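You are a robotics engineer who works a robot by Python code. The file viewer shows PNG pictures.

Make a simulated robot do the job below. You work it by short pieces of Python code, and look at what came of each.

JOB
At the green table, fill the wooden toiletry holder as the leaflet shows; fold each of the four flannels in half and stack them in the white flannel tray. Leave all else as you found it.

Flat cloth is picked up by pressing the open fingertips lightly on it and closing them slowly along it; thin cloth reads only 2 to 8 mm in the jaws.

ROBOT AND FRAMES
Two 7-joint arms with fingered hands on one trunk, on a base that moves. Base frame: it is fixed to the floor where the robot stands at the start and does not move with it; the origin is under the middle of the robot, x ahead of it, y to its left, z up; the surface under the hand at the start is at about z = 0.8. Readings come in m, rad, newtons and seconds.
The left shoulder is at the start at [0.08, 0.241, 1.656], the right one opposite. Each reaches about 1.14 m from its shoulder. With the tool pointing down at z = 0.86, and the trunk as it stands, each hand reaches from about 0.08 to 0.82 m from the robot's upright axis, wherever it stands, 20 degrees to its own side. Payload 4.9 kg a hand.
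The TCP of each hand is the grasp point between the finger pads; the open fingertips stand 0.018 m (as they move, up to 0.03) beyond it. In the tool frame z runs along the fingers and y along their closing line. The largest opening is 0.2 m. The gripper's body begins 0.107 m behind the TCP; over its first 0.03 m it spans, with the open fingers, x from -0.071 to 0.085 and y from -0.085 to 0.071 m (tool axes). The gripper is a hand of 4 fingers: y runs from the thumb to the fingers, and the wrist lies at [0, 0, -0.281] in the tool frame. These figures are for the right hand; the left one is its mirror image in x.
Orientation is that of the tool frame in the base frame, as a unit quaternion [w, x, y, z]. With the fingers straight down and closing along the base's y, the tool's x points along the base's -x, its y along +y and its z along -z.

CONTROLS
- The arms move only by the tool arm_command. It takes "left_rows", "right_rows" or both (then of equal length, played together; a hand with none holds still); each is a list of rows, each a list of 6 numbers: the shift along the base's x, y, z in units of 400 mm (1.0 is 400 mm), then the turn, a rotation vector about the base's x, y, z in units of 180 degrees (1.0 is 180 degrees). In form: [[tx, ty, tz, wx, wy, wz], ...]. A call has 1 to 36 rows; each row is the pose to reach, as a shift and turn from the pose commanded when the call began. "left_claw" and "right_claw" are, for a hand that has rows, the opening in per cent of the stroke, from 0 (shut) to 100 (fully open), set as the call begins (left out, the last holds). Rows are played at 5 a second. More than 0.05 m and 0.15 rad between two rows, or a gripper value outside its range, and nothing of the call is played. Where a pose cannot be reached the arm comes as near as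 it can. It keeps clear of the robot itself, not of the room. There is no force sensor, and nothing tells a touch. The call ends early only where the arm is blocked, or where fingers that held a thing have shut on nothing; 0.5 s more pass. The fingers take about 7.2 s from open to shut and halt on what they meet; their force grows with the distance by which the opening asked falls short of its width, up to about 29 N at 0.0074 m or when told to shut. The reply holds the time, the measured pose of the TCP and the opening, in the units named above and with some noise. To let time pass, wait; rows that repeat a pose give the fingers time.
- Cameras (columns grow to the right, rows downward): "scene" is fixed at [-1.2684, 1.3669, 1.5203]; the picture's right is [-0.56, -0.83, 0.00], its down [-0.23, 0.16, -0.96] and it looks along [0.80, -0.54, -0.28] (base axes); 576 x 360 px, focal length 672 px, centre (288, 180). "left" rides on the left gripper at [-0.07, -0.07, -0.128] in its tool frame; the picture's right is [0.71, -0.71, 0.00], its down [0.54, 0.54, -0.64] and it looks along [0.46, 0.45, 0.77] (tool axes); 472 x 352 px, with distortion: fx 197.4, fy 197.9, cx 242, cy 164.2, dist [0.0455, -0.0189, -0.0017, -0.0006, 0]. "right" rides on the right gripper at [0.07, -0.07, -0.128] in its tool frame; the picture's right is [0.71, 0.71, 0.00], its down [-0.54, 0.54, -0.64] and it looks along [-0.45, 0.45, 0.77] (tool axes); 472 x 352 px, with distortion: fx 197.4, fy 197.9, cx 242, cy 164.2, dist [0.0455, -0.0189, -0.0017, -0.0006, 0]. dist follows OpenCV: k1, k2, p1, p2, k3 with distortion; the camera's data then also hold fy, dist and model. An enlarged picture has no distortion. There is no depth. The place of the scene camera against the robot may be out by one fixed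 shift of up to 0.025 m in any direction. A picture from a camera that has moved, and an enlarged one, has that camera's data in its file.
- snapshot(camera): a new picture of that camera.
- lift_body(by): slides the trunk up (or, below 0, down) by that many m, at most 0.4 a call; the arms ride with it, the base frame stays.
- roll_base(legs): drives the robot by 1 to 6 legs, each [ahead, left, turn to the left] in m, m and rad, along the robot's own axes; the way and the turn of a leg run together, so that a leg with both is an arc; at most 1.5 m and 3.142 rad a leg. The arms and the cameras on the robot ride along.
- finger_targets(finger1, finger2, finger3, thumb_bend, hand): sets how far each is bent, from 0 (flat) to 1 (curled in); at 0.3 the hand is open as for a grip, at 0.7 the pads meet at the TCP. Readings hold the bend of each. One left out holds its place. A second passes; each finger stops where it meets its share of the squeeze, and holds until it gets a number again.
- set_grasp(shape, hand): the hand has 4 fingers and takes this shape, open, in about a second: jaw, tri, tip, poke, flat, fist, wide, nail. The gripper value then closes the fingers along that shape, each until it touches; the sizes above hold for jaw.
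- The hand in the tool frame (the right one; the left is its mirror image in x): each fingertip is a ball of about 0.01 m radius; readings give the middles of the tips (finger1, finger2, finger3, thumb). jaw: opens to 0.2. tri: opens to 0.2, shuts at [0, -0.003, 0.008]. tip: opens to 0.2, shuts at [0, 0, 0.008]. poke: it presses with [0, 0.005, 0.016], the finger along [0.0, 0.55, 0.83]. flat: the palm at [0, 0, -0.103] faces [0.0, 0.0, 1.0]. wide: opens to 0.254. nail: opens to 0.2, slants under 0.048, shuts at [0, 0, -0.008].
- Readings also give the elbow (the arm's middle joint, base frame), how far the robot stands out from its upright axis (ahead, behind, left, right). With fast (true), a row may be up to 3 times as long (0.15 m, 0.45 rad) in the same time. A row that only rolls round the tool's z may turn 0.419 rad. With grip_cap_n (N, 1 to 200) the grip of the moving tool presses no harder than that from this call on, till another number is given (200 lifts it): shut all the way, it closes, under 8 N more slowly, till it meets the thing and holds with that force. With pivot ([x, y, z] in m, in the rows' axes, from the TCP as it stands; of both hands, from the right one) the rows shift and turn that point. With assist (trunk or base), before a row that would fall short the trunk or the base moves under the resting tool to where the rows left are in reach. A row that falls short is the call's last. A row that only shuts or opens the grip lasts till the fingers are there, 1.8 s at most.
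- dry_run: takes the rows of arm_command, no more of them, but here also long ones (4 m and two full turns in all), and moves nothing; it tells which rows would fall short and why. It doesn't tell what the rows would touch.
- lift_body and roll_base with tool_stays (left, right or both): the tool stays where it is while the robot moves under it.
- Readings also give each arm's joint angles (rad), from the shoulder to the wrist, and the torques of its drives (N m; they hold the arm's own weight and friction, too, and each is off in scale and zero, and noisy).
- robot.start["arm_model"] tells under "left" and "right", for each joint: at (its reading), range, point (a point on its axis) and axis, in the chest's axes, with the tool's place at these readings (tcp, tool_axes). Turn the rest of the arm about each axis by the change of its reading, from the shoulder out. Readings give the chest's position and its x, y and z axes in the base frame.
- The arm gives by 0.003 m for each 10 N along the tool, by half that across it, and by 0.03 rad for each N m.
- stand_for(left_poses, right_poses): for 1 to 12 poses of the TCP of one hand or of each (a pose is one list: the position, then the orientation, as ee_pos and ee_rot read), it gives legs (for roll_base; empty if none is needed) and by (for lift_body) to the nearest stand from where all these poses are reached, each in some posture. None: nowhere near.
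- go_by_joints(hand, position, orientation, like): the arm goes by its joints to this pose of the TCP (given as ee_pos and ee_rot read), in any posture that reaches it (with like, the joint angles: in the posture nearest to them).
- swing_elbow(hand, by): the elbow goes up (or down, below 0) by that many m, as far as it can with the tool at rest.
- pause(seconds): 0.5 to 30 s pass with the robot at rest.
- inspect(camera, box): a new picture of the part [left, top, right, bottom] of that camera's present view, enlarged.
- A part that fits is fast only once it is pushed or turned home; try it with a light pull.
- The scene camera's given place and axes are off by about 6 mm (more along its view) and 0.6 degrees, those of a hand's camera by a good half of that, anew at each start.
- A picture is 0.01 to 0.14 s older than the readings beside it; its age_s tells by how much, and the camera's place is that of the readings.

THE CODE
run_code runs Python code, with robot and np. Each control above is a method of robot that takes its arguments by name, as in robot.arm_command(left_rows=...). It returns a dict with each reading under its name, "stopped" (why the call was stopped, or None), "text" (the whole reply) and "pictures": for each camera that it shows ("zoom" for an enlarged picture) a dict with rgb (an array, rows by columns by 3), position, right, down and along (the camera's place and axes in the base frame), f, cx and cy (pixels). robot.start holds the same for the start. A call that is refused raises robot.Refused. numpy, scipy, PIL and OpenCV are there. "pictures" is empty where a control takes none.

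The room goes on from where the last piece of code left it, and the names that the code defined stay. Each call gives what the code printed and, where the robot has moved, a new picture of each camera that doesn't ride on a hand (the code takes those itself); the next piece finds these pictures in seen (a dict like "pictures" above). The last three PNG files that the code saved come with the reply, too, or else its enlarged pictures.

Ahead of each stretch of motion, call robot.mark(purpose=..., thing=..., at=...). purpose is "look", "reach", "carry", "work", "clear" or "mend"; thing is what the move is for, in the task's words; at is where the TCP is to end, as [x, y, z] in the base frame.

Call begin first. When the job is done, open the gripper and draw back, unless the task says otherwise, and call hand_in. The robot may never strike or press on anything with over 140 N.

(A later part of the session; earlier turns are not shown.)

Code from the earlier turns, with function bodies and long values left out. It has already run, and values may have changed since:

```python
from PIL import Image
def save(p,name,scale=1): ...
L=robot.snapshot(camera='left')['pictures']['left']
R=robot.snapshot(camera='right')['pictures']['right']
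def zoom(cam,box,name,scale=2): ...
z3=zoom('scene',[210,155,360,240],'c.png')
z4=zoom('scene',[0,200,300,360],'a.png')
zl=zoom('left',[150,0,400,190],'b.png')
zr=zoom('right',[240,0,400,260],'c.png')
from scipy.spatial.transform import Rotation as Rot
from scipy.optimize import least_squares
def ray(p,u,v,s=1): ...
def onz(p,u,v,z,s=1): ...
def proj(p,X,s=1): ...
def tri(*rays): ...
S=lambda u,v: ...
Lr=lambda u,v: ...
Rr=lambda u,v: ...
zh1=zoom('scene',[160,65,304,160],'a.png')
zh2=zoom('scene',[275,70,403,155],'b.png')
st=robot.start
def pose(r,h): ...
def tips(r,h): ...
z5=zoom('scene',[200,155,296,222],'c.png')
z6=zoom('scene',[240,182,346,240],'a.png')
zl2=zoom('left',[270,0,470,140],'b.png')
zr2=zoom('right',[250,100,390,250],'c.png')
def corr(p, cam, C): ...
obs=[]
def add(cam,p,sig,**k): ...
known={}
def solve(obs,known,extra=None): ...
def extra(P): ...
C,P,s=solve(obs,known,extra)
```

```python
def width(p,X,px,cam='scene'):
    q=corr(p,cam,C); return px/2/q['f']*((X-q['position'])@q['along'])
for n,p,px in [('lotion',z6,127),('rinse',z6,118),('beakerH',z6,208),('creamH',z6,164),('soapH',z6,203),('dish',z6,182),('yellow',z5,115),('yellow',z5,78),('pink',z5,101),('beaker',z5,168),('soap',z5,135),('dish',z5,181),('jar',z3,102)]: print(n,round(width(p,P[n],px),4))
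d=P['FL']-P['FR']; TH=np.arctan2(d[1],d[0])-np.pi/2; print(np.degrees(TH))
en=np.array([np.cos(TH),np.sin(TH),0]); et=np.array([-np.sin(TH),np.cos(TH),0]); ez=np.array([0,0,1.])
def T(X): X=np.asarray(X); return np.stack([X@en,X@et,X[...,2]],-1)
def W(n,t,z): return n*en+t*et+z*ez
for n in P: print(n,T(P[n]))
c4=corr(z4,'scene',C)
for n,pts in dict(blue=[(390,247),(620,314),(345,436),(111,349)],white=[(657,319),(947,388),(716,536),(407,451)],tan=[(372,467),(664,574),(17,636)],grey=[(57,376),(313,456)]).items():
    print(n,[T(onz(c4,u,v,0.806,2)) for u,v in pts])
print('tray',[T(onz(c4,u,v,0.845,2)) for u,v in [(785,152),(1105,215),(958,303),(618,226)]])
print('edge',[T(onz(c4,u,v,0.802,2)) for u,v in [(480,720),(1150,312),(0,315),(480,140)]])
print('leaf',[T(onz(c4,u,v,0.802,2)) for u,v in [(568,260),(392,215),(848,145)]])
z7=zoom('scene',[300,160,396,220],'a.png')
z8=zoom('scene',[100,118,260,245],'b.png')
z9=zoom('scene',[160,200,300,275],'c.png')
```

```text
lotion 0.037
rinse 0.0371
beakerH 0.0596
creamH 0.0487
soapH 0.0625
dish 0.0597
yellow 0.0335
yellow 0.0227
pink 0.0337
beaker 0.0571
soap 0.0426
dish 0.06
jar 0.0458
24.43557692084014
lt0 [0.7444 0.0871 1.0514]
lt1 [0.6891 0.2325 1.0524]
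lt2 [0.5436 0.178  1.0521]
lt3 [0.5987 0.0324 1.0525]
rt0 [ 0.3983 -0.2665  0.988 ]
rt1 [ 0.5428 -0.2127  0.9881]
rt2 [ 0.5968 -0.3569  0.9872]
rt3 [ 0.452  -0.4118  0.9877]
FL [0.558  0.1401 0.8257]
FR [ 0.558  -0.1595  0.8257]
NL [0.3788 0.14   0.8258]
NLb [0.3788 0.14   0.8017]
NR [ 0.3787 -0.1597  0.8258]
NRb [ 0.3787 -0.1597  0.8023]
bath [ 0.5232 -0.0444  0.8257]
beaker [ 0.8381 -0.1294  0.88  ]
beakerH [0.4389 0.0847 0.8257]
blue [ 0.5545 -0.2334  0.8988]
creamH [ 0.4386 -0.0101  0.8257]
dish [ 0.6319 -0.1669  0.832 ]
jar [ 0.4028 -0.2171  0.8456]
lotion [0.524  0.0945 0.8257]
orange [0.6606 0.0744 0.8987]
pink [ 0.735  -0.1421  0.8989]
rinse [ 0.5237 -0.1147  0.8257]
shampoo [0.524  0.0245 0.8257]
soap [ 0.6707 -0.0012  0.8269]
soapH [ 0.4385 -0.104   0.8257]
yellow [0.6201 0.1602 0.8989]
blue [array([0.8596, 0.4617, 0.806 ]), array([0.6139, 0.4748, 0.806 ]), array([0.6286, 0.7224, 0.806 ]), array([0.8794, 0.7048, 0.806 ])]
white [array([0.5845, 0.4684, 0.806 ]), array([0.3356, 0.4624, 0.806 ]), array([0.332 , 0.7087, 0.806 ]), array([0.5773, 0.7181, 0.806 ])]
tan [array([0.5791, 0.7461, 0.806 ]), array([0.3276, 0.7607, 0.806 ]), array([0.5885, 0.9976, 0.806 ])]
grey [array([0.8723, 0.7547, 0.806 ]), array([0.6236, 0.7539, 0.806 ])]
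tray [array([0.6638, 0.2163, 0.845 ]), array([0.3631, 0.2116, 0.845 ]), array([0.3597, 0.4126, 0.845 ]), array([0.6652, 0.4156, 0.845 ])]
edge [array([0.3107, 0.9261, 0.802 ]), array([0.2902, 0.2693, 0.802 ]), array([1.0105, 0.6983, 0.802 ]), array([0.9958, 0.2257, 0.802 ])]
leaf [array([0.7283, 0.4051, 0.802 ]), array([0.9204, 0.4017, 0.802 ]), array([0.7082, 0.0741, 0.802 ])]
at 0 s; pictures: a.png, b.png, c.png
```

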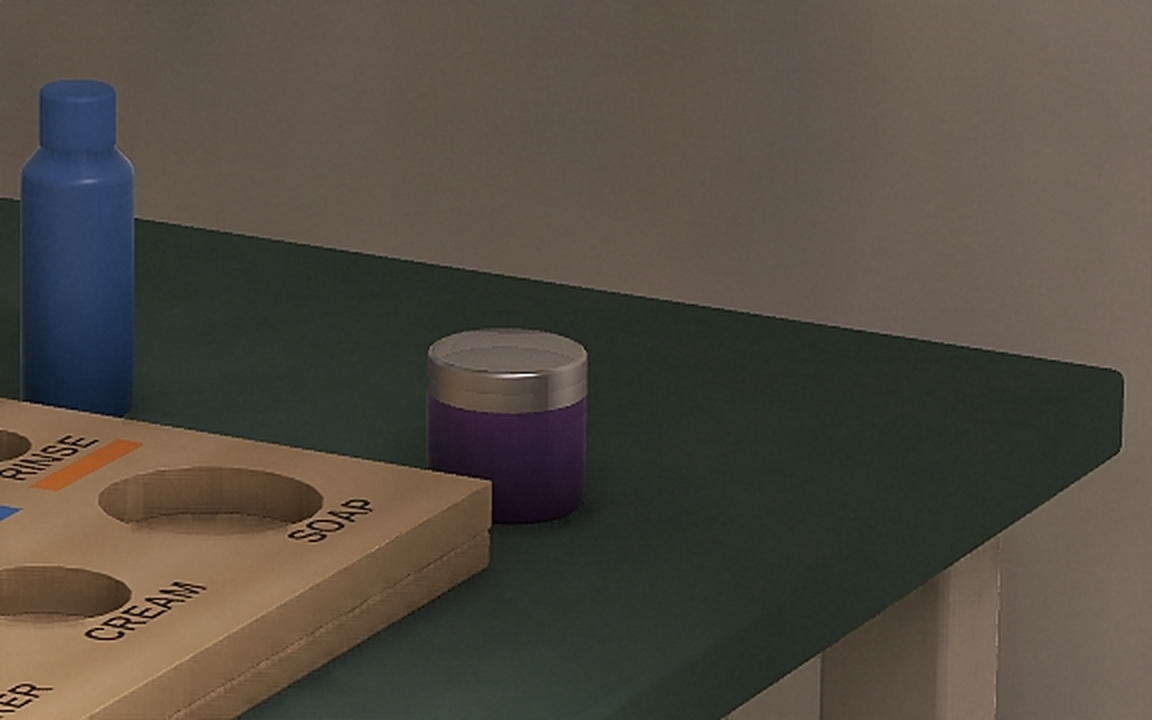

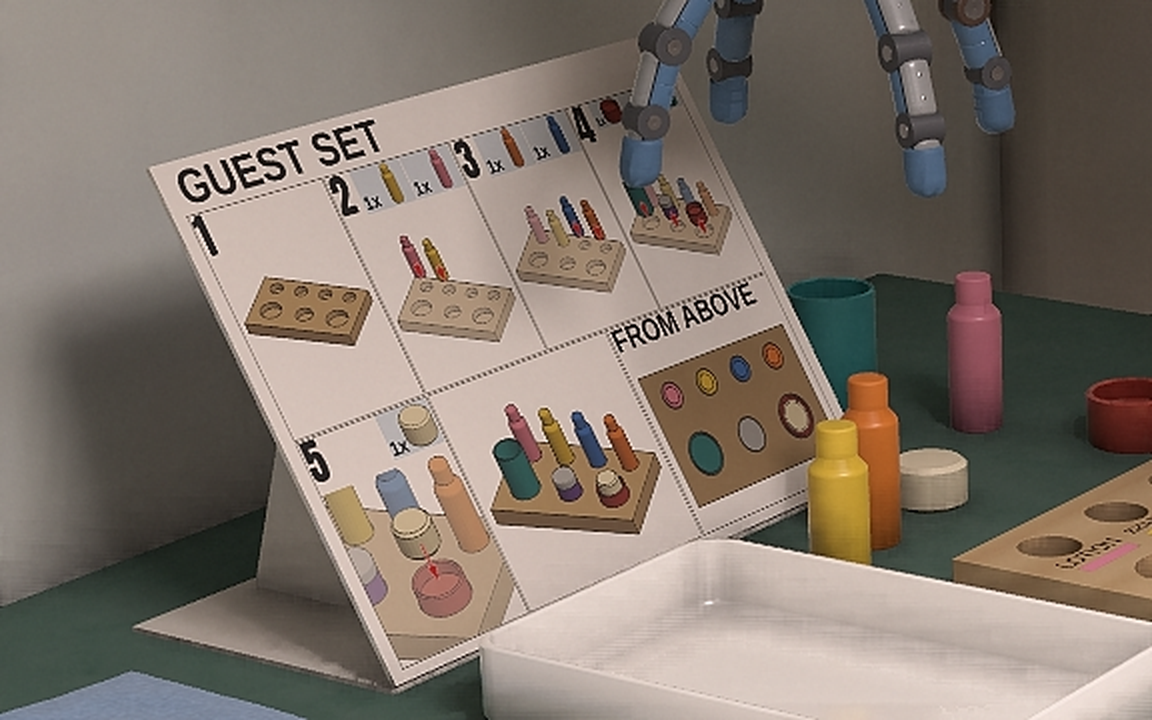

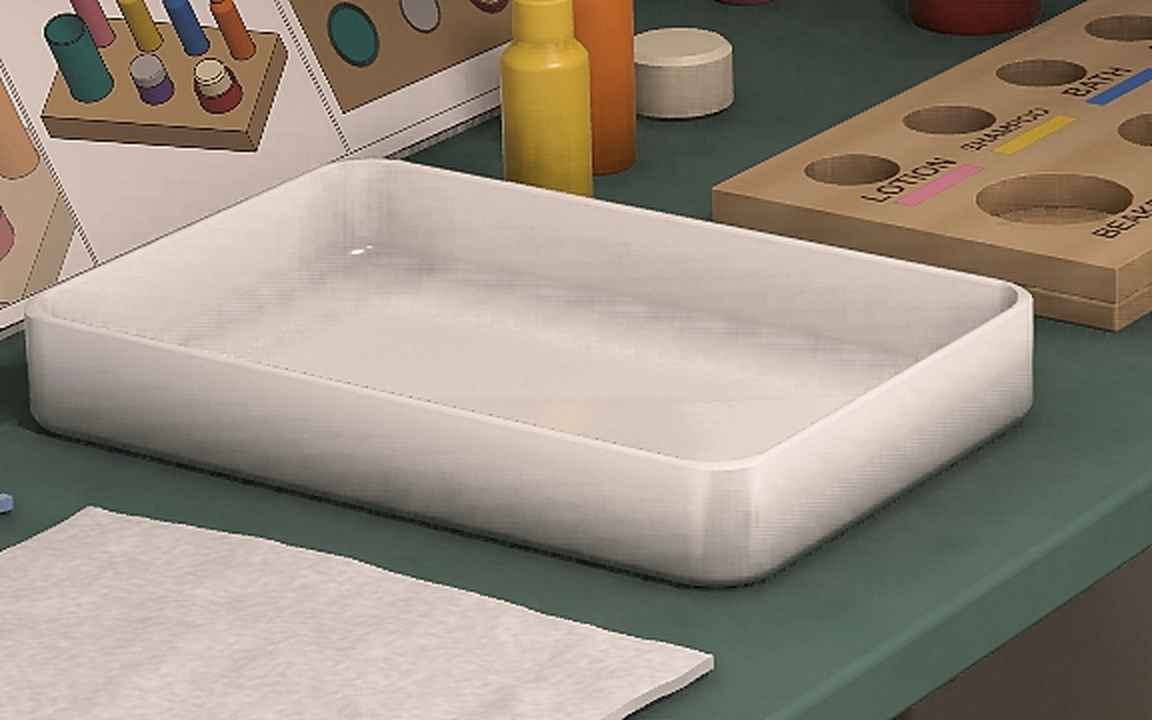

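```python
R0=Rot.from_quat([0,1,0,0])
def Rz(a): return Rot.from_rotvec([0,0,a])
RD=Rz(TH-np.pi/4)*R0
cmd={h:list(pose(st,h)) for h in('left','right')}
for h in cmd: cmd[h][1]=R0
last=st
def row(h,p,R_):
    return list((np.array(p)-cmd[h][0])/0.4)+list((R_*cmd[h][1].inv()).as_rotvec()/np.pi)
def dry(**k):
    return robot.dry_run(**{h+'_rows':[row(h,*x) for x in v] for h,v in k.items()})['text']
for h,n in [('left','pink'),('left','beaker'),('left','rinse'),('left','soapH'),('right','pink'),('right','blue'),('right','dish'),('right','jar'),('right','creamH'),('right','bath')]:
    X=P[n].copy(); X[2]=0.875 if n not in('dish','jar') else 0.85
    print(h,n,dry(**{h:[(X+[0,0,0.1],RD),(X,RD)]}))
c8=corr(z8,'scene',C)
o,d=ray(c8,149,168,2); k=(0.405-o@et)/(d@et); print(T(o+k*d))
o,d=ray(c8,645,38,2); k=(0.06-o@et)/(d@et); print(T(o+k*d))
```

```text
left pink every row is in reach
left fingertips at the last pose, as now bent (base frame): [[0.83, 0.136, 0.868], [0.765, 0.278, 0.868], [0.624, 0.213, 0.868], [0.688, 0.072, 0.868]]
left beaker left hand would fall short: row 2 (row 2: the arm is stretched; short by 0.044 m and 0.0 rad; the last pose is in reach with the trunk moved by -0.05 m; with assist the robot looks for a place from which the rows are in reach)
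left fingertips at the last pose, as now bent (base frame): [[0.918, 0.19, 0.868], [0.854, 0.332, 0.868], [0.712, 0.267, 0.868], [0.777, 0.126, 0.868]]
left rinse every row is in reach
left fingertips at the last pose, as now bent (base frame): [[0.626, 0.073, 0.868], [0.562, 0.215, 0.868], [0.42, 0.151, 0.868], [0.484, 0.009, 0.868]]
left soapH every row is in reach
left fingertips at the last pose, as now bent (base frame): [[0.544, 0.048, 0.868], [0.48, 0.19, 0.868], [0.338, 0.125, 0.868], [0.402, -0.016, 0.868]]
right pink right hand would fall short: row 2 (row 2: the arm is stretched; short by 0.101 m and 0.0 rad; the last pose is in reach with the trunk moved by -0.15 m; with assist the robot looks for a place from which the rows are in reach)
right fingertips at the last pose, as now bent (base frame): [[0.625, 0.213, 0.868], [0.765, 0.277, 0.868], [0.829, 0.136, 0.868], [0.688, 0.072, 0.868]]
right blue every row is in reach
right fingertips at the last pose, as now bent (base frame): [[0.498, 0.055, 0.868], [0.639, 0.119, 0.868], [0.702, -0.022, 0.868], [0.562, -0.086, 0.868]]
right dish every row is in reach
right fingertips at the last pose, as now bent (base frame): [[0.541, 0.148, 0.843], [0.682, 0.211, 0.843], [0.745, 0.071, 0.843], [0.605, 0.006, 0.843]]
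right jar every row is in reach
right fingertips at the last pose, as now bent (base frame): [[0.353, 0.007, 0.843], [0.494, 0.071, 0.843], [0.558, -0.069, 0.843], [0.417, -0.134, 0.843]]
right creamH right hand would fall short: row 1, 2 (row 1: the arm would meet the other arm; short by 0.096 m and 0.122 rad; another posture of the arm reaches the last pose; with assist the robot looks for a place from which the rows are in reach)
right fingertips at the last pose, as now bent (base frame): [[0.3, 0.21, 0.868], [0.441, 0.274, 0.868], [0.504, 0.134, 0.868], [0.364, 0.069, 0.868]]
right bath every row is in reach
right fingertips at the last pose, as now bent (base frame): [[0.392, 0.214, 0.868], [0.532, 0.278, 0.868], [0.596, 0.138, 0.868], [0.455, 0.073, 0.868]]
[0.8758 0.405  1.0647]
[0.8255 0.06   1.0781]
at 0 s; pictures: scene
```

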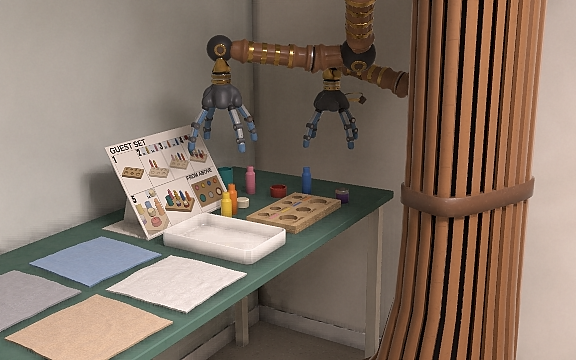

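```python
def sync(r,hands=('left','right')):
    global last; last=r
    for h in hands: cmd[h]=list(pose(r,h))
def show(r,hands=('left','right')):
    print('t',r['t'],'stopped',r['stopped'])
    for h in hands:
        p,R_=pose(r,h); print(h,'T',T(p),'cmd err',T(p-cmd[h][0])*1000,'rot err',(R_*cmd[h][1].inv()).as_rotvec(),'w',r[h+'_grip_width'],'elbow',T(np.array(r[h+'_elbow'])),'q',r[h+'_joint angles'])
robot.mark(purpose='reach',thing='yellow bottle',at=[float(x) for x in P['yellow']-[0,0,0.025]])
r=robot.roll_base(legs=[[0,0,float(TH+0.006)]]); sync(r); show(r); print(r['robot x, y, heading'],r['stands out'])
print(dry(right=[(P['yellow']+[0,0,0.06],RD),(P['yellow']+[0,0,-0.025],RD),(P['shampoo']+[0,0,0.17],RD),(P['lotion']+[0,0,0.17],RD),(P['beakerH']+[0,0,0.12],RD)]))
```

```text
t 1.9 stopped None
left T [0.5275 0.3913 1.0608] cmd err [0. 0. 0.] rot err [0. 0. 0.] w 0.1998 elbow [0.3028 0.0403 1.324 ] q [-0.873, 0.75, 1.763, 1.911, -0.738, -1.691, 0.503]
right T [ 0.5825 -0.0732  0.9957] cmd err [0. 0. 0.] rot err [0. 0. 0.] w 0.1998 elbow [ 0.1924 -0.2148  1.222 ] q [-0.147, 0.164, -0.194, 1.648, 0.031, -1.808, -1.223]
[0.0006, -0.0022, 0.439] [0.7, 0.3, 0.51, 0.33]
every row is in reach
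right fingertips at the last pose, as now bent (base frame): [[0.261, 0.297, 0.938], [0.402, 0.361, 0.938], [0.465, 0.22, 0.939], [0.325, 0.156, 0.939]]
at 2 s; pictures: scene
```

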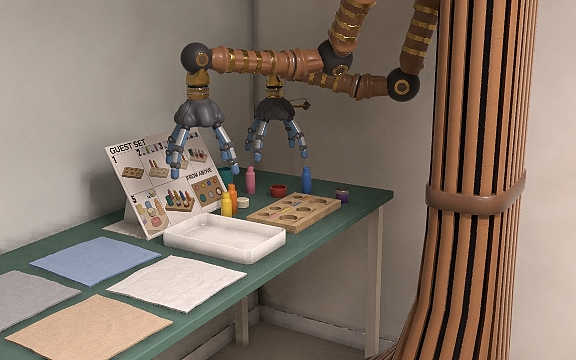

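```python
r1=r
zr3=zoom('right',[130,0,370,260],'a.png')
L2=robot.snapshot(camera='left')['pictures']['left']; save(L2,'b.png',2)
z10=zoom('scene',[150,118,246,178],'c.png')
q=corr(zr3,'right',C)
for n in P: print(n,proj(q,P[n],2)[0].round(0),end='; ')
```

```text
lt0 [446. 849.]; lt1 [698. 883.]; lt2 [967. 796.]; lt3 [649. 729.]; rt0 [  817. 22449.]; rt1 [   7. -286.]; rt2 [-2168. -1604.]; rt3 [2090. 3517.]; FL [692. 415.]; FR [354.  31.]; NL [992. 231.]; NLb [960. 217.]; NR [ 742. -508.]; NRb [ 712. -459.]; bath [574. 172.]; beaker [ 96. 474.]; beakerH [840. 236.]; blue [ 114. -202.]; creamH [765.  91.]; dish [244. 151.]; jar [ 568. -759.]; lotion [705. 343.]; orange [528. 519.]; pink [138. 382.]; rinse [480.  52.]; shampoo [645. 266.]; soap [433. 390.]; soapH [ 660. -112.]; yellow [659. 552.];
at 2 s; pictures: a.png, b.png, c.png
```

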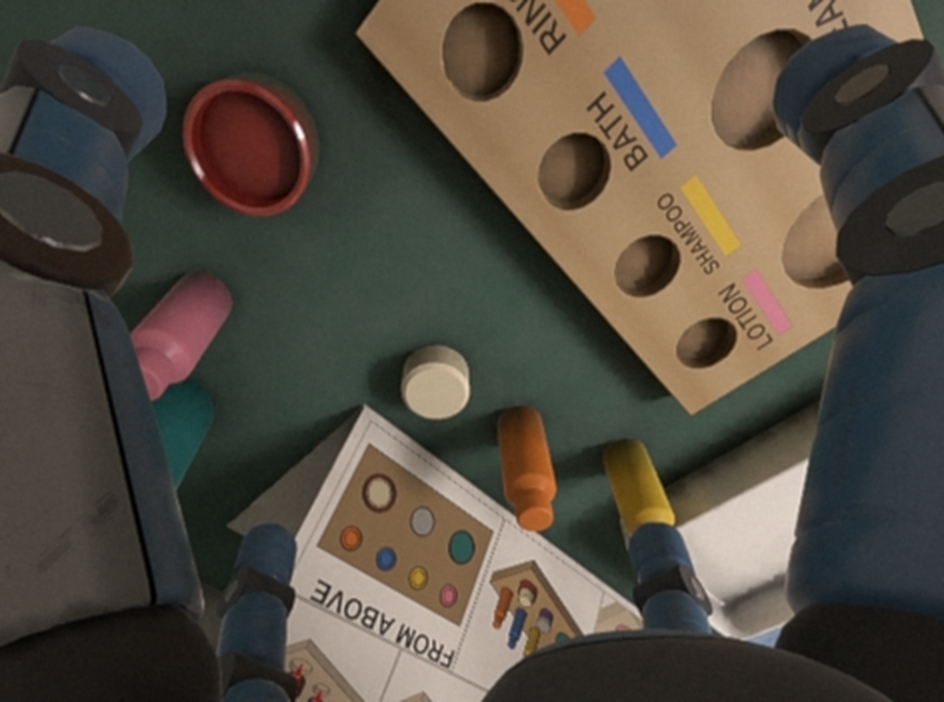

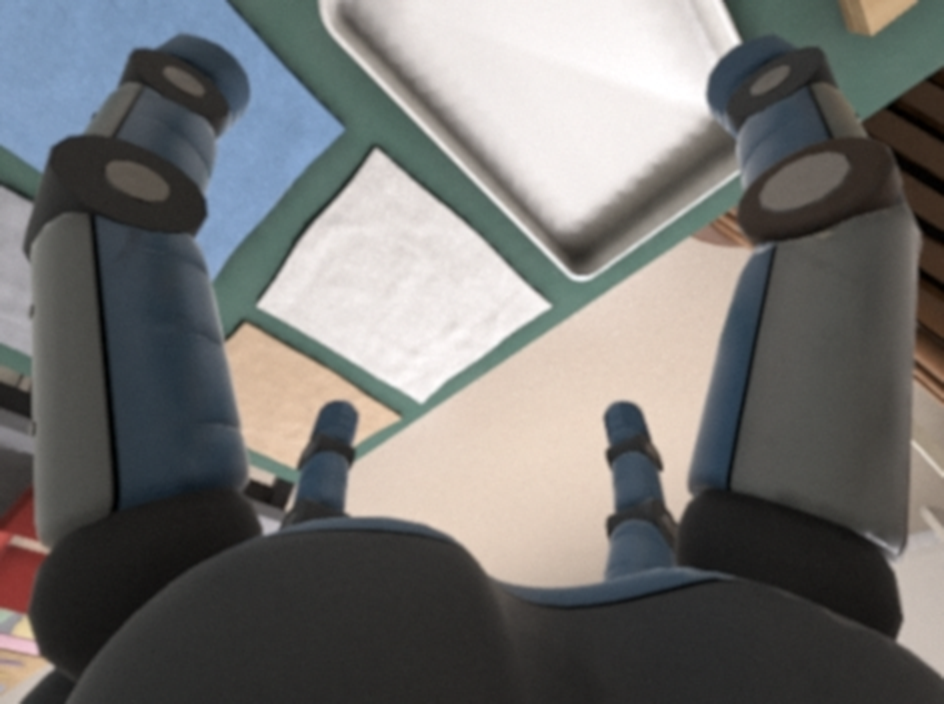

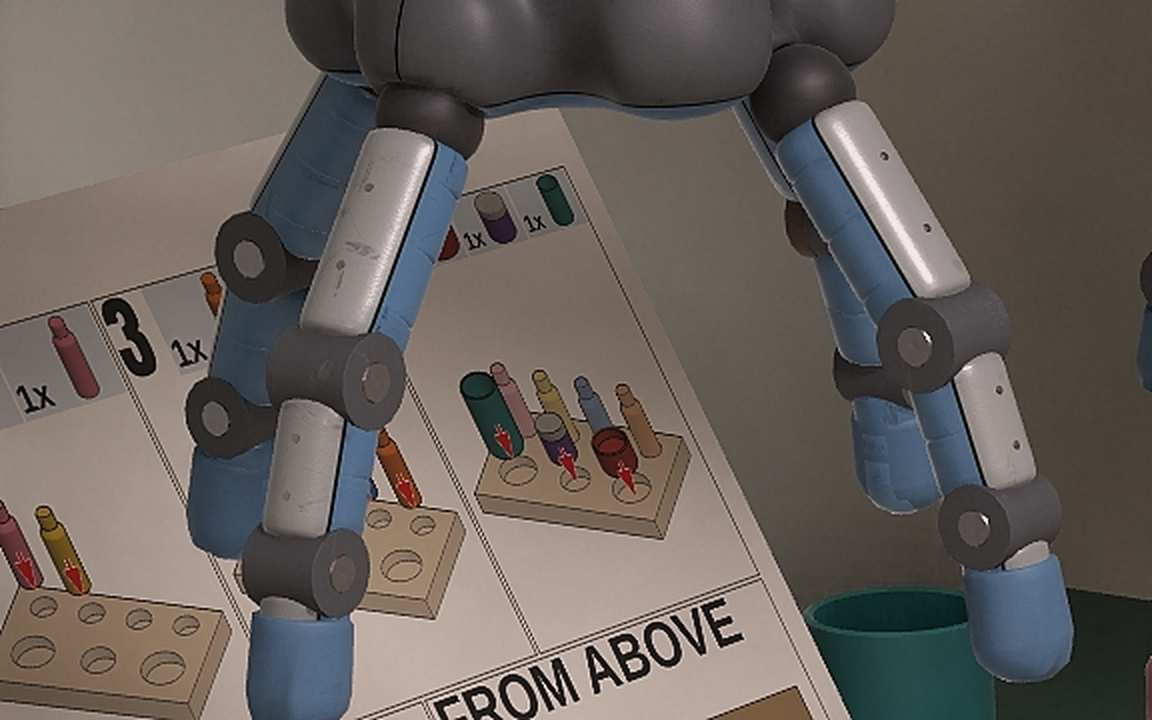

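```python
add('right',zr3,2,FL=(692,414),FR=(356,34),bath=(574,171),dish=(246,148),lotion=(706,343),orange=(535,517),rinse=(482,52),shampoo=(647,266),soap=(437,392))
C,P,s=solve(obs,known,extra); print(C,s.cost)
for n in P: print(n,T(P[n]),end='; ')
from scipy.spatial.transform import Slerp
from scipy.ndimage import gaussian_filter1d
def plan(h,wps,v=0.18,w=0.6,blend=0.03,n=None,start=None):
    # wps: list of (pos, rot or None); rounded corners, eased speed; returns poses
    p0,R_=start or cmd[h]; ps=[np.array(p0)];Rs=[R_]
    for p,Q in wps: ps.append(np.array(p,float)); Rs.append(Q if Q is not None else Rs[-1])
    seg=[max(np.linalg.norm(ps[i+1]-ps[i]),(Rs[i+1]*Rs[i].inv()).magnitude()*v/w,1e-5) for i in range(len(ps)-1)]
    S_=np.r_[0,np.cumsum(seg)]; Lt=S_[-1]; ds=0.001; ss=np.linspace(0,Lt,max(int(Lt/ds),10))
    rv=np.array([(Q*R_.inv()).as_rotvec() for Q in Rs])
    A=np.stack([np.interp(ss,S_,c) for c in np.c_[np.array(ps),rv].T],1)
    k=min(int(blend/ds),len(ss)-2)
    if k>1 and len(ps)>2:
        pad=np.r_[2*A[0]-A[k:0:-1],A,2*A[-1]-A[-2:-k-2:-1]]
        A=gaussian_filter1d(pad,k/2.5,axis=0,truncate=2.4)[k:-k]
    N=n or max(2,int(np.ceil(Lt/v*5+1.5)))
    ramp=min(2.5,N/2); vel=np.array([min(1,(i+0.5)/ramp,(N-i-0.5)/ramp) for i in range(N)])
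    u=np.cumsum(vel)/vel.sum()*Lt
    B=np.stack([np.interp(u,ss,c) for c in A.T],1); B[-1]=np.r_[ps[-1],rv[-1]]
    return [(b[:3],Rot.from_rotvec(b[3:])*R_) for b in B]
def play(left=None,right=None,quiet=False,**k):
    global last
    tr={h:list(x) for h,x in(('left',left),('right',right)) if x}
    N=max(len(x) for x in tr.values())
    for h in tr: tr[h]+=[tr[h][-1]]*(N-len(tr[h]))
    for i in range(0,N,36):
        r=robot.arm_command(**{h+'_rows':[[float(a) for a in row(h,*x)] for x in tr[h][i:i+36]] for h in tr},**k); last=r
        if r['stopped']:
            print('STOPPED',r['text']); show(r,tr); sync(r,tr); return r
        for h in tr: cmd[h]=list(tr[h][i:i+36][-1])
    if not quiet: show(r,tr)
    return r
def mark(purpose,thing,at): robot.mark(purpose=purpose,thing=thing,at=[round(float(x),4) for x in at])
def at(n,z): X=P[n].copy(); X[2]=z; return X
print()
mark('reach','yellow bottle',at('yellow',0.875))
r=play(right=plan('right',[(at('yellow',0.99)-0.02*et,RD),(at('yellow',0.935),RD)],n=22),right_claw=32)
print(r['right_fingertips'])
za=zoom('right',[130,20,370,260],'a.png'); zb=zoom('scene',[190,150,286,225],'b.png')
print(proj(corr(za,'right',C),[P['yellow'],P['orange'],P['soap']],2))
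```

```text
{'scene': array([-0.001 ,  0.0051, -0.0047,  0.006 ,  0.0028,  0.007 ]), 'left': array([ 0.0019, -0.    ,  0.0021,  0.0012,  0.0019, -0.0017]), 'right': array([-0.003 ,  0.005 ,  0.0003, -0.0029, -0.0003,  0.0013])} 13.410494388202602
lt0 [0.7444 0.0871 1.0514]; lt1 [0.6891 0.2325 1.0524]; lt2 [0.5436 0.178  1.0521]; lt3 [0.5987 0.0324 1.0525]; rt0 [ 0.3983 -0.2665  0.988 ]; rt1 [ 0.5428 -0.2127  0.9881]; rt2 [ 0.5968 -0.3569  0.9872]; rt3 [ 0.452  -0.4118  0.9877]; FL [0.5581 0.1399 0.8253]; FR [ 0.5586 -0.1603  0.8253]; NL [0.3787 0.1395 0.8254]; NLb [0.3787 0.1395 0.8013]; NR [ 0.379  -0.1608  0.8254]; NRb [ 0.379  -0.1608  0.8018]; bath [ 0.5238 -0.0458  0.8253]; beaker [ 0.8381 -0.1294  0.88  ]; beakerH [0.4389 0.0842 0.8253]; blue [ 0.5552 -0.2347  0.8986]; creamH [ 0.4388 -0.0108  0.8253]; dish [ 0.6324 -0.1684  0.8315]; jar [ 0.4029 -0.2182  0.8453]; lotion [0.5239 0.0942 0.8253]; orange [0.6601 0.0747 0.8985]; pink [ 0.7358 -0.1432  0.8987]; rinse [ 0.5239 -0.1157  0.8253]; shampoo [0.524  0.0243 0.8253]; soap [ 0.6708 -0.0013  0.8268]; soapH [ 0.4387 -0.105   0.8253]; yellow [0.6199 0.1602 0.8987]; 
t 7.4 stopped None
right T [0.6186 0.1608 0.9362] cmd err [-1.2732  0.599   1.2   ] rot err [ 0.0016 -0.0023  0.001 ] w 0.0638 elbow [ 0.2969 -0.1008  1.287 ] q [-0.539, 0.517, -0.178, 0.997, 0.084, -1.501, -0.087]
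[[0.0403, 0.0001, 0.0081], [0.0002, 0.0409, 0.0078], [-0.0403, -0.0003, 0.0083], [-0.0002, -0.0425, 0.0075]]
[[457.4295 313.6335]
 [225.241  409.2896]
 [114.4289 331.0996]]
at 7 s; pictures: scene, a.png, b.png
```

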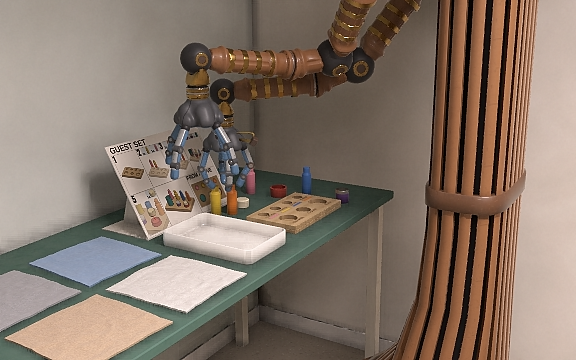

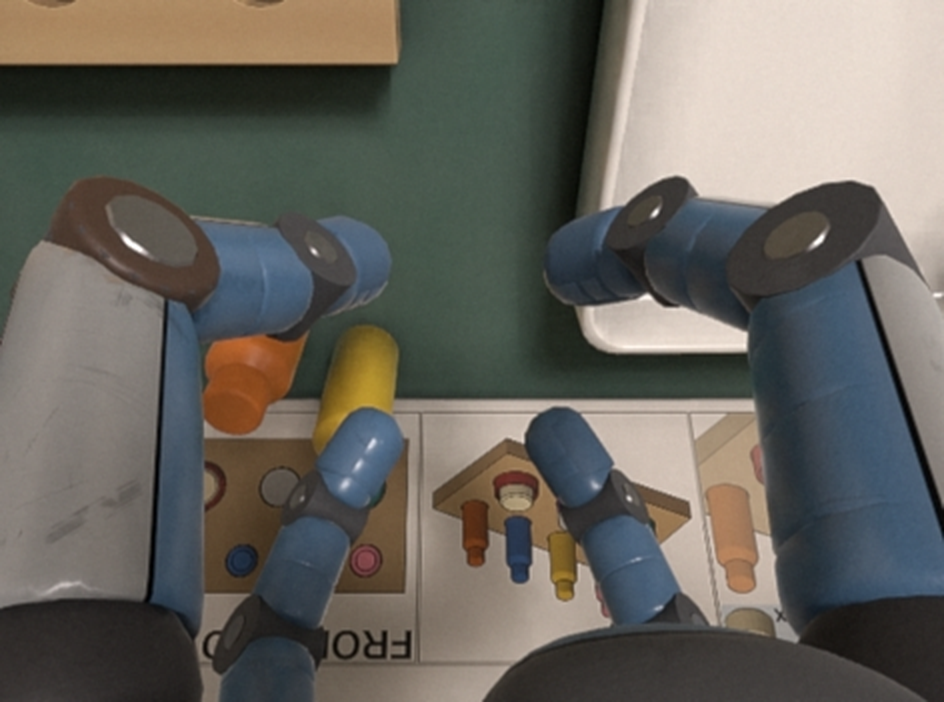

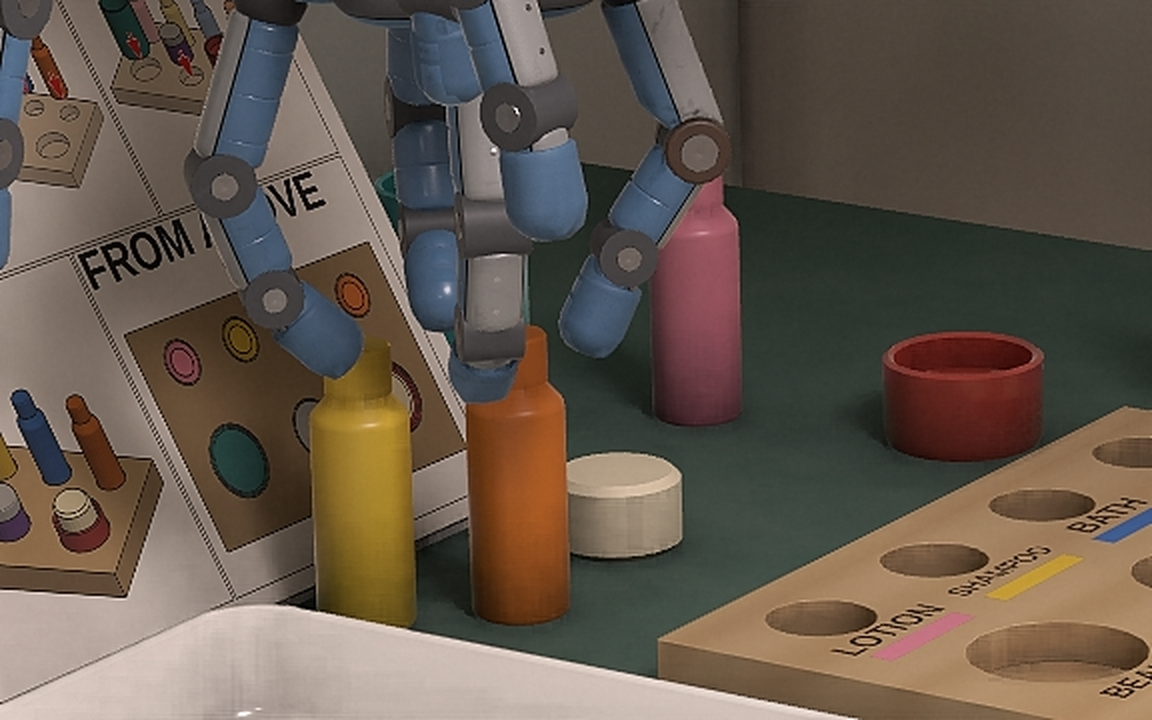

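```python
from PIL import ImageDraw
def circ(X,rad,n=72):
    a=np.linspace(0,2*np.pi,n); return X+rad*np.stack([np.cos(a),np.sin(a),0*a],1)
def overlay(p,cam,curves,name,scale=2,col=(0,255,0)):
    im=Image.fromarray(p['rgb']).resize((p['rgb'].shape[1]*scale,p['rgb'].shape[0]*scale),Image.LANCZOS); d=ImageDraw.Draw(im); q=corr(p,cam,C)
    for c in curves:
        for u,v in proj(q,c,scale):
            if abs(u)<5000 and abs(v)<5000: d.ellipse([u-0.8,v-0.8,u+0.8,v+0.8],fill=col)
    im.save(name)
ZT=0.8015
def bottle(X,z0=ZT): 
    f=lambda z:np.array([X[0],X[1],z0+z]); return [circ(f(0.002),0.0168,36),circ(f(0.07),0.0168,36),circ(f(0.097),0.0112,24)]
HR=dict(lotion=0.0185,shampoo=0.0185,bath=0.0185,rinse=0.0185,beakerH=0.0298,creamH=0.0244,soapH=0.0312)
holes=lambda:[circ(P[n],HR[n],36) for n in HR]
cb=corr(zb,'scene',C); ca=corr(za,'right',C)
print('yellow from scene',T(onz(cb,366,630,ZT,2)),T(onz(cb,360,345,0.8987,2)))
print('yellow from hand (near foot edge)',T(onz(ca,372,326,ZT+0.001,2)))
print(T(tri(ray(cb,366,613,2),ray(ca,368,352,2))[0]))
cv=bottle(P['yellow'])+bottle(P['orange'])+bottle(P['pink'])+holes()+[circ(P['soap'],0.0213),circ(P['dish'],0.03)]
overlay(zb,'scene',cv,'b.png'); overlay(za,'right',cv,'a.png')
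```

```text
yellow from scene [0.6889 0.1253 0.8015] [0.6955 0.1143 0.8987]
yellow from hand (near foot edge) [0.683  0.1176 0.8025]
[0.6981 0.1139 0.8029]
at 7 s; pictures: b.png, a.png
```

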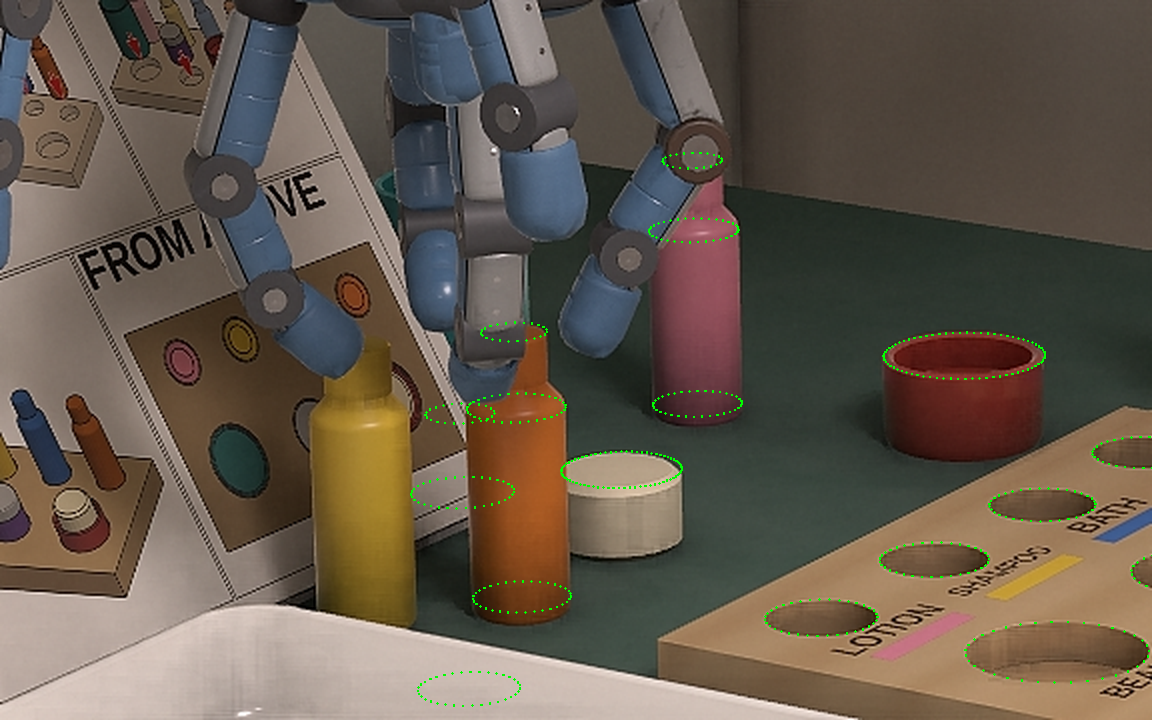

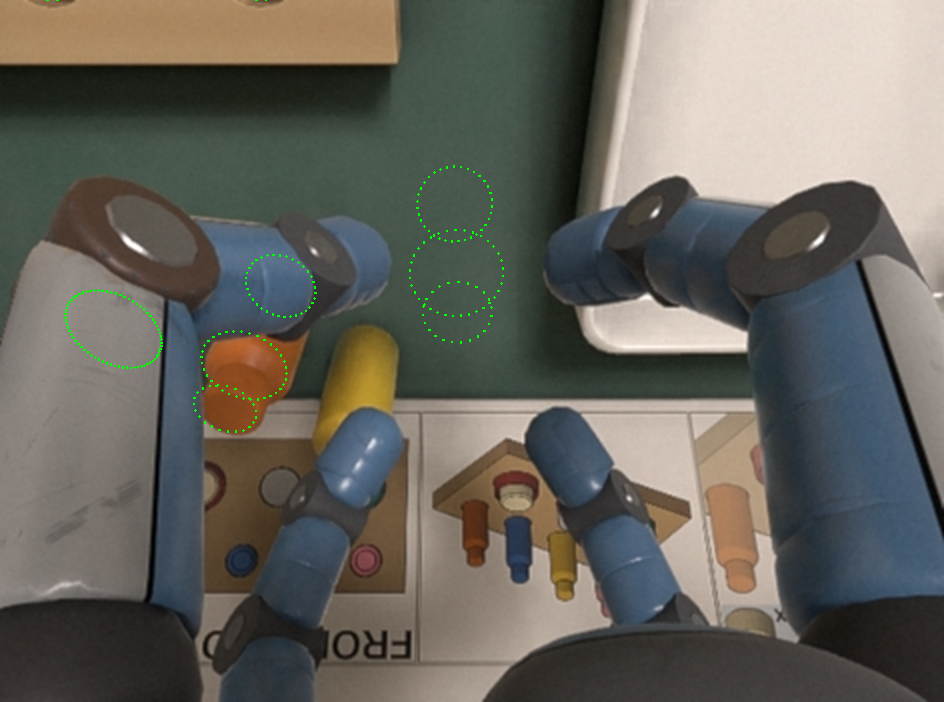

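```python
add('right',za,2,FL=(396,65),orange=(231,411),Lpink=(366,560),Lblue=(241,561),Lgrey=(280,487))
add('scene',zb,2,Lpink=(182,362),Lblue=(0,0)) if False else None
add('scene',z5,2,Lpink=(27,351),Lblue=(156,301),Lgrey=(178,425))
add('right',zr3,2,Lpink=(449,596),Lblue=(386,558),Lgrey=(423,521))
C,P,s=solve(obs,known,extra); print(C,s.cost)
for n in P: print(n,T(P[n]),end='; ')
print()
cb=corr(zb,'scene',C); ca=corr(za,'right',C)
print('leaf low edge',[T(onz(ca,u,398,0.806,2)) for u in (300,700)],T(onz(corr(zr3,'right',C),364,404,0.806,2)))
print(T(tri(ray(cb,366,613,2),ray(ca,368,352,2))[0]),T(tri(ray(cb,361,420,2),ray(ca,348,440,2))[0]))
zc=zoom('right',[190,110,260,190],'a.png')
Y=W(0.698,0.1145,0.8987)
overlay(zc,'right',bottle(Y),'a.png');overlay(zb,'scene',bottle(Y)+bottle(P['orange']),'b.png')
```

```text
{'scene': array([-0.0059,  0.0049, -0.0034,  0.006 ,  0.0051,  0.0079]), 'left': array([ 0.0014, -0.0015,  0.002 ,  0.0035,  0.0016, -0.0015]), 'right': array([-0.0046,  0.0045, -0.0002, -0.0017, -0.0026,  0.0039])} 19.338596319332133
lt0 [0.7444 0.0871 1.0514]; lt1 [0.6891 0.2325 1.0524]; lt2 [0.5436 0.178  1.0521]; lt3 [0.5987 0.0324 1.0525]; rt0 [ 0.3983 -0.2665  0.988 ]; rt1 [ 0.5428 -0.2127  0.9881]; rt2 [ 0.5968 -0.3569  0.9872]; rt3 [ 0.452  -0.4118  0.9877]; FL [0.56   0.1374 0.8248]; FR [ 0.5594 -0.1623  0.8248]; Lblue [0.7743 0.0473 0.8808]; Lgrey [0.7546 0.0639 0.8474]; Lpink [0.7742 0.1121 0.8811]; NL [0.3804 0.1378 0.8248]; NLb [0.3804 0.1378 0.8006]; NR [ 0.3796 -0.1621  0.8248]; NRb [ 0.3796 -0.1621  0.8013]; bath [ 0.5247 -0.0475  0.8248]; beaker [ 0.838  -0.1307  0.88  ]; beakerH [0.4402 0.0826 0.8248]; blue [ 0.5557 -0.2368  0.898 ]; creamH [ 0.4398 -0.0124  0.8248]; dish [ 0.6332 -0.1707  0.8309]; jar [ 0.4031 -0.2197  0.8447]; lotion [0.5253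 0.0924 0.8248]; orange [0.6611 0.0732 0.8979]; pink [ 0.7369 -0.1459  0.8981]; rinse [ 0.5246 -0.1175  0.8248]; shampoo [0.5252 0.0226 0.8248]; soap [ 0.6721 -0.0036  0.8262]; soapH [ 0.4395 -0.1066  0.8248]; yellow [0.6213 0.1583 0.8981]; 
leaf low edge [array([0.7264, 0.0712, 0.806 ]), array([0.7275, 0.2968, 0.806 ])] [ 0.7278 -0.0221  0.806 ]
[0.6985 0.1119 0.8022] [0.6996 0.1097 0.8707]
at 7 s; pictures: a.png, b.png
```

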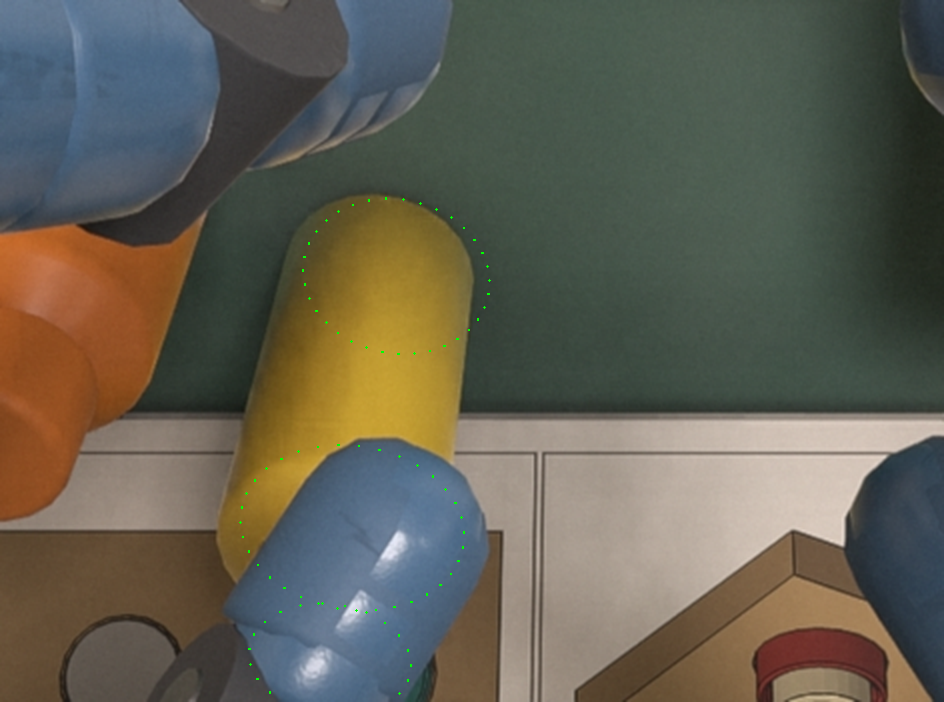

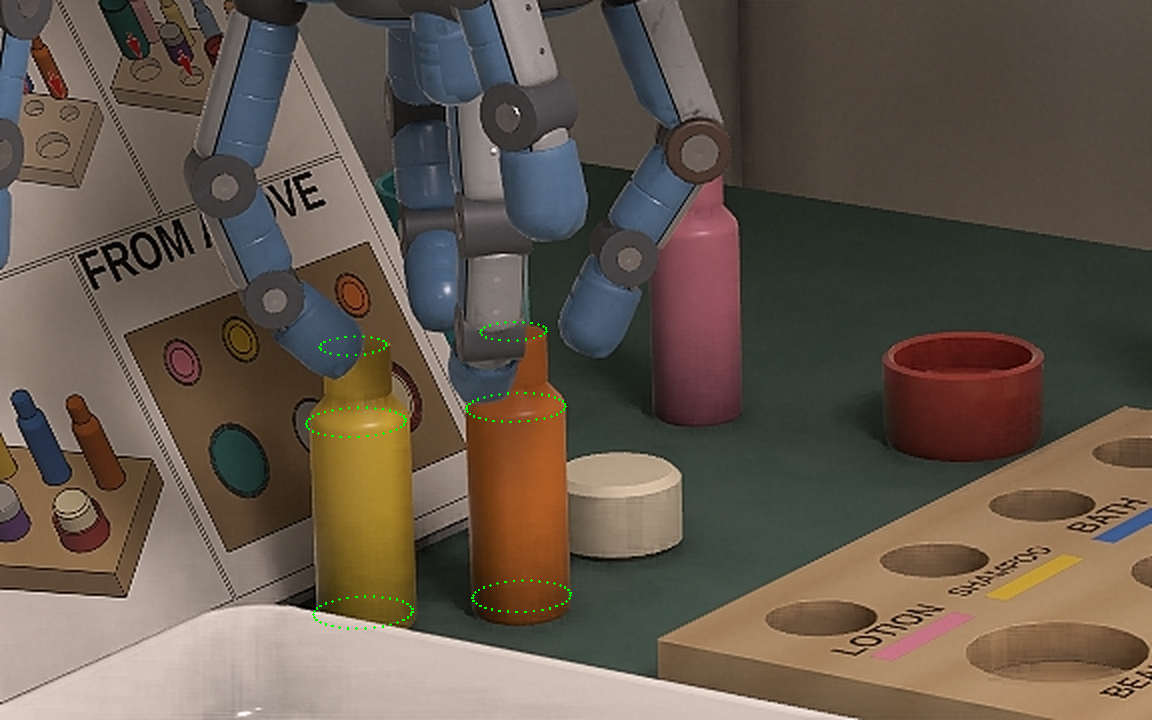

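```python
ZT=0.8005
P['yellow']=W(0.699,0.111,0.898); YN=P['yellow'].copy()
RS=Rz(TH)*R0
mark('reach','yellow bottle',at('yellow',0.897))
r=play(right=plan('right',[(at('yellow',0.925),RS)],v=0.12),right_claw=23)
print(r['right_fingertips'])
za2=zoom('right',[170,70,310,220],'a.png'); zb2=zoom('scene',[180,160,276,220],'b.png')
cv=bottle(P['yellow'])+bottle(P['orange'])
overlay(za2,'right',cv,'a.png');overlay(zb2,'scene',cv+[circ(x,0.01,12) for x in tips(r,'right')],'b.png')
```

```text
t 9.4 stopped None
right T [0.6983 0.111  0.9261] cmd err [-0.7403 -0.007   1.1   ] rot err [-0.0028  0.0035 -0.0011] w 0.0462 elbow [ 0.362  -0.1074  1.331 ] q [-0.394, 0.674, -0.295, 0.717, 0.185, -1.374, -0.97]
[[0.0328, 0.0005, 0.0073], [-0.0004, 0.0317, 0.0079], [-0.0326, 0.0004, 0.0088], [0.0008, -0.0328, 0.0076]]
at 9 s; pictures: scene, a.png, b.png
```

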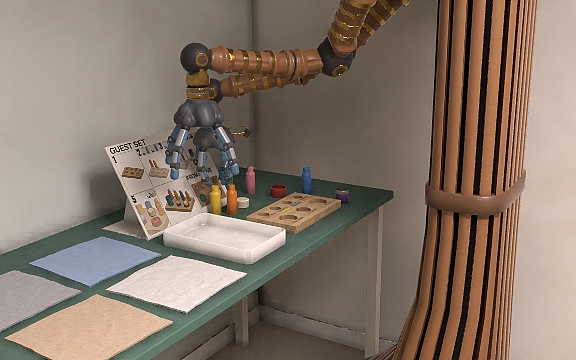

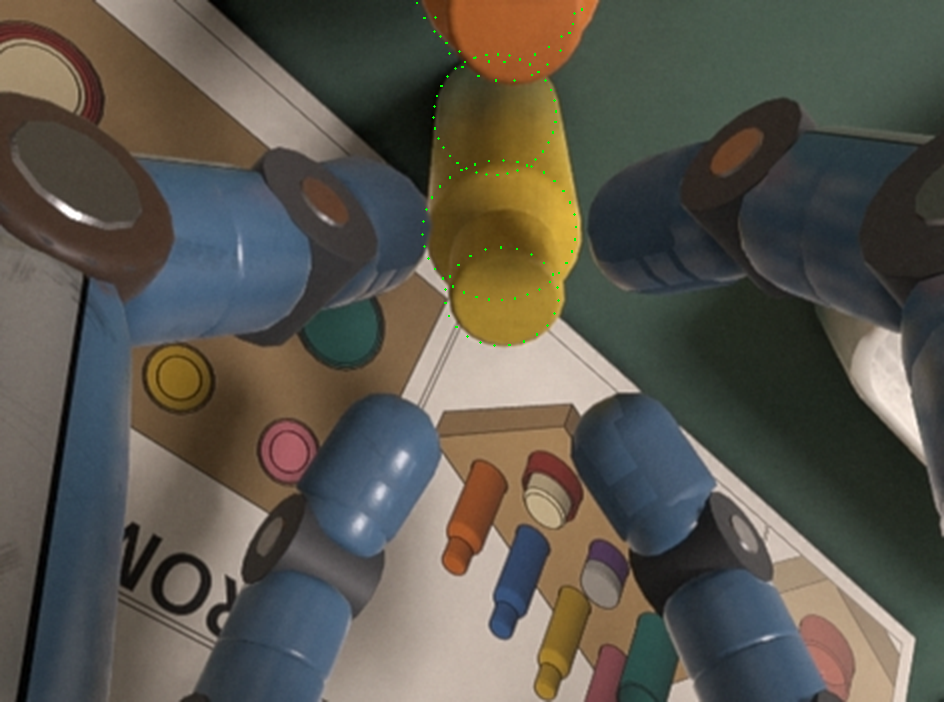

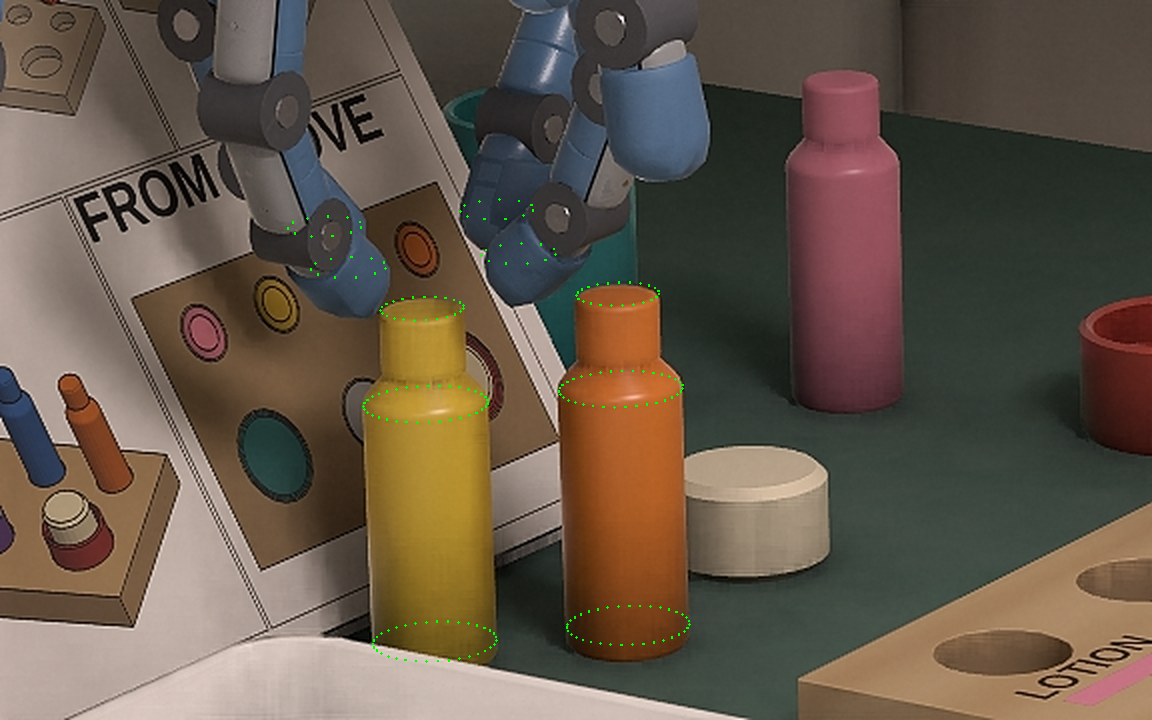

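```python
r=play(right=plan('right',[(at('yellow',0.896)+0.0005*en,None)],v=0.08))
def grip(h,claw,n=2,**k):
    return play(**{h:[tuple(cmd[h])]*n,h+'_claw':claw},**k)
r=grip('right',0,1,grip_cap_n=10)
print(r['right_fingertips'],r['right_bend']); print(r['text'][-400:])
def centre(r,h):
    t=tips(r,h); f=least_squares(lambda x:np.linalg.norm(t[:,:2]-x[:2],axis=1)-x[2],[*t[:,:2].mean(0),0.02]); return np.r_[f.x[:2],t[:,2].mean()],f.x[2]
c,rad=centre(r,'right'); print(T(c),rad)
za2=zoom('right',[170,70,310,220],'a.png'); zb2=zoom('scene',[180,160,276,220],'b.png')
```

```text
t 10.7 stopped None
right T [0.6997 0.1119 0.8962] cmd err [0.1582 0.8953 0.2   ] rot err [-0.0028  0.0035 -0.0035] w 0.0462 elbow [ 0.3762 -0.0907  1.351 ] q [-0.426, 0.735, -0.286, 0.524, 0.201, -1.244, -0.983]
t 12.9 stopped None
right T [0.6985 0.1115 0.8973] cmd err [-0.9921  0.5393  1.3   ] rot err [-0.0028  0.0035 -0.0035] w 0.0189 elbow [ 0.374  -0.0931  1.348 ] q [-0.422, 0.726, -0.288, 0.545, 0.199, -1.257, -0.979]
[[0.0187, 0.0003, 0.0083], [0.0003, 0.0186, 0.0079], [-0.0184, -0.0002, 0.0081], [0.0, -0.0179, 0.0073]] [0.67, 0.67, 0.67, 0.66]
1, 26.49, 2.33, 8.47, -0.09, -0.13, -0.13]
right_elbow: [0.379, 0.07, 1.348]
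right joints allow a turn about the tool's z of: [2.094, -2.094]
trunk travel left (down, up): [-0.674, 0.166]
robot x, y, heading: [0.0006, -0.0021, 0.439]
stands out: [0.77, 0.3, 0.51, 0.34]
chest position: [0.0062, 0.0044, 1.656]
chest axes: [[0.9065, 0.4223, -0.0044], [-0.4223, 0.9065, -0.0009], [0.0037, 0.0027, 1.0]]
[0.6983 0.1119 0.8894] 0.018402311379088078
at 13 s; pictures: scene, a.png, b.png
```

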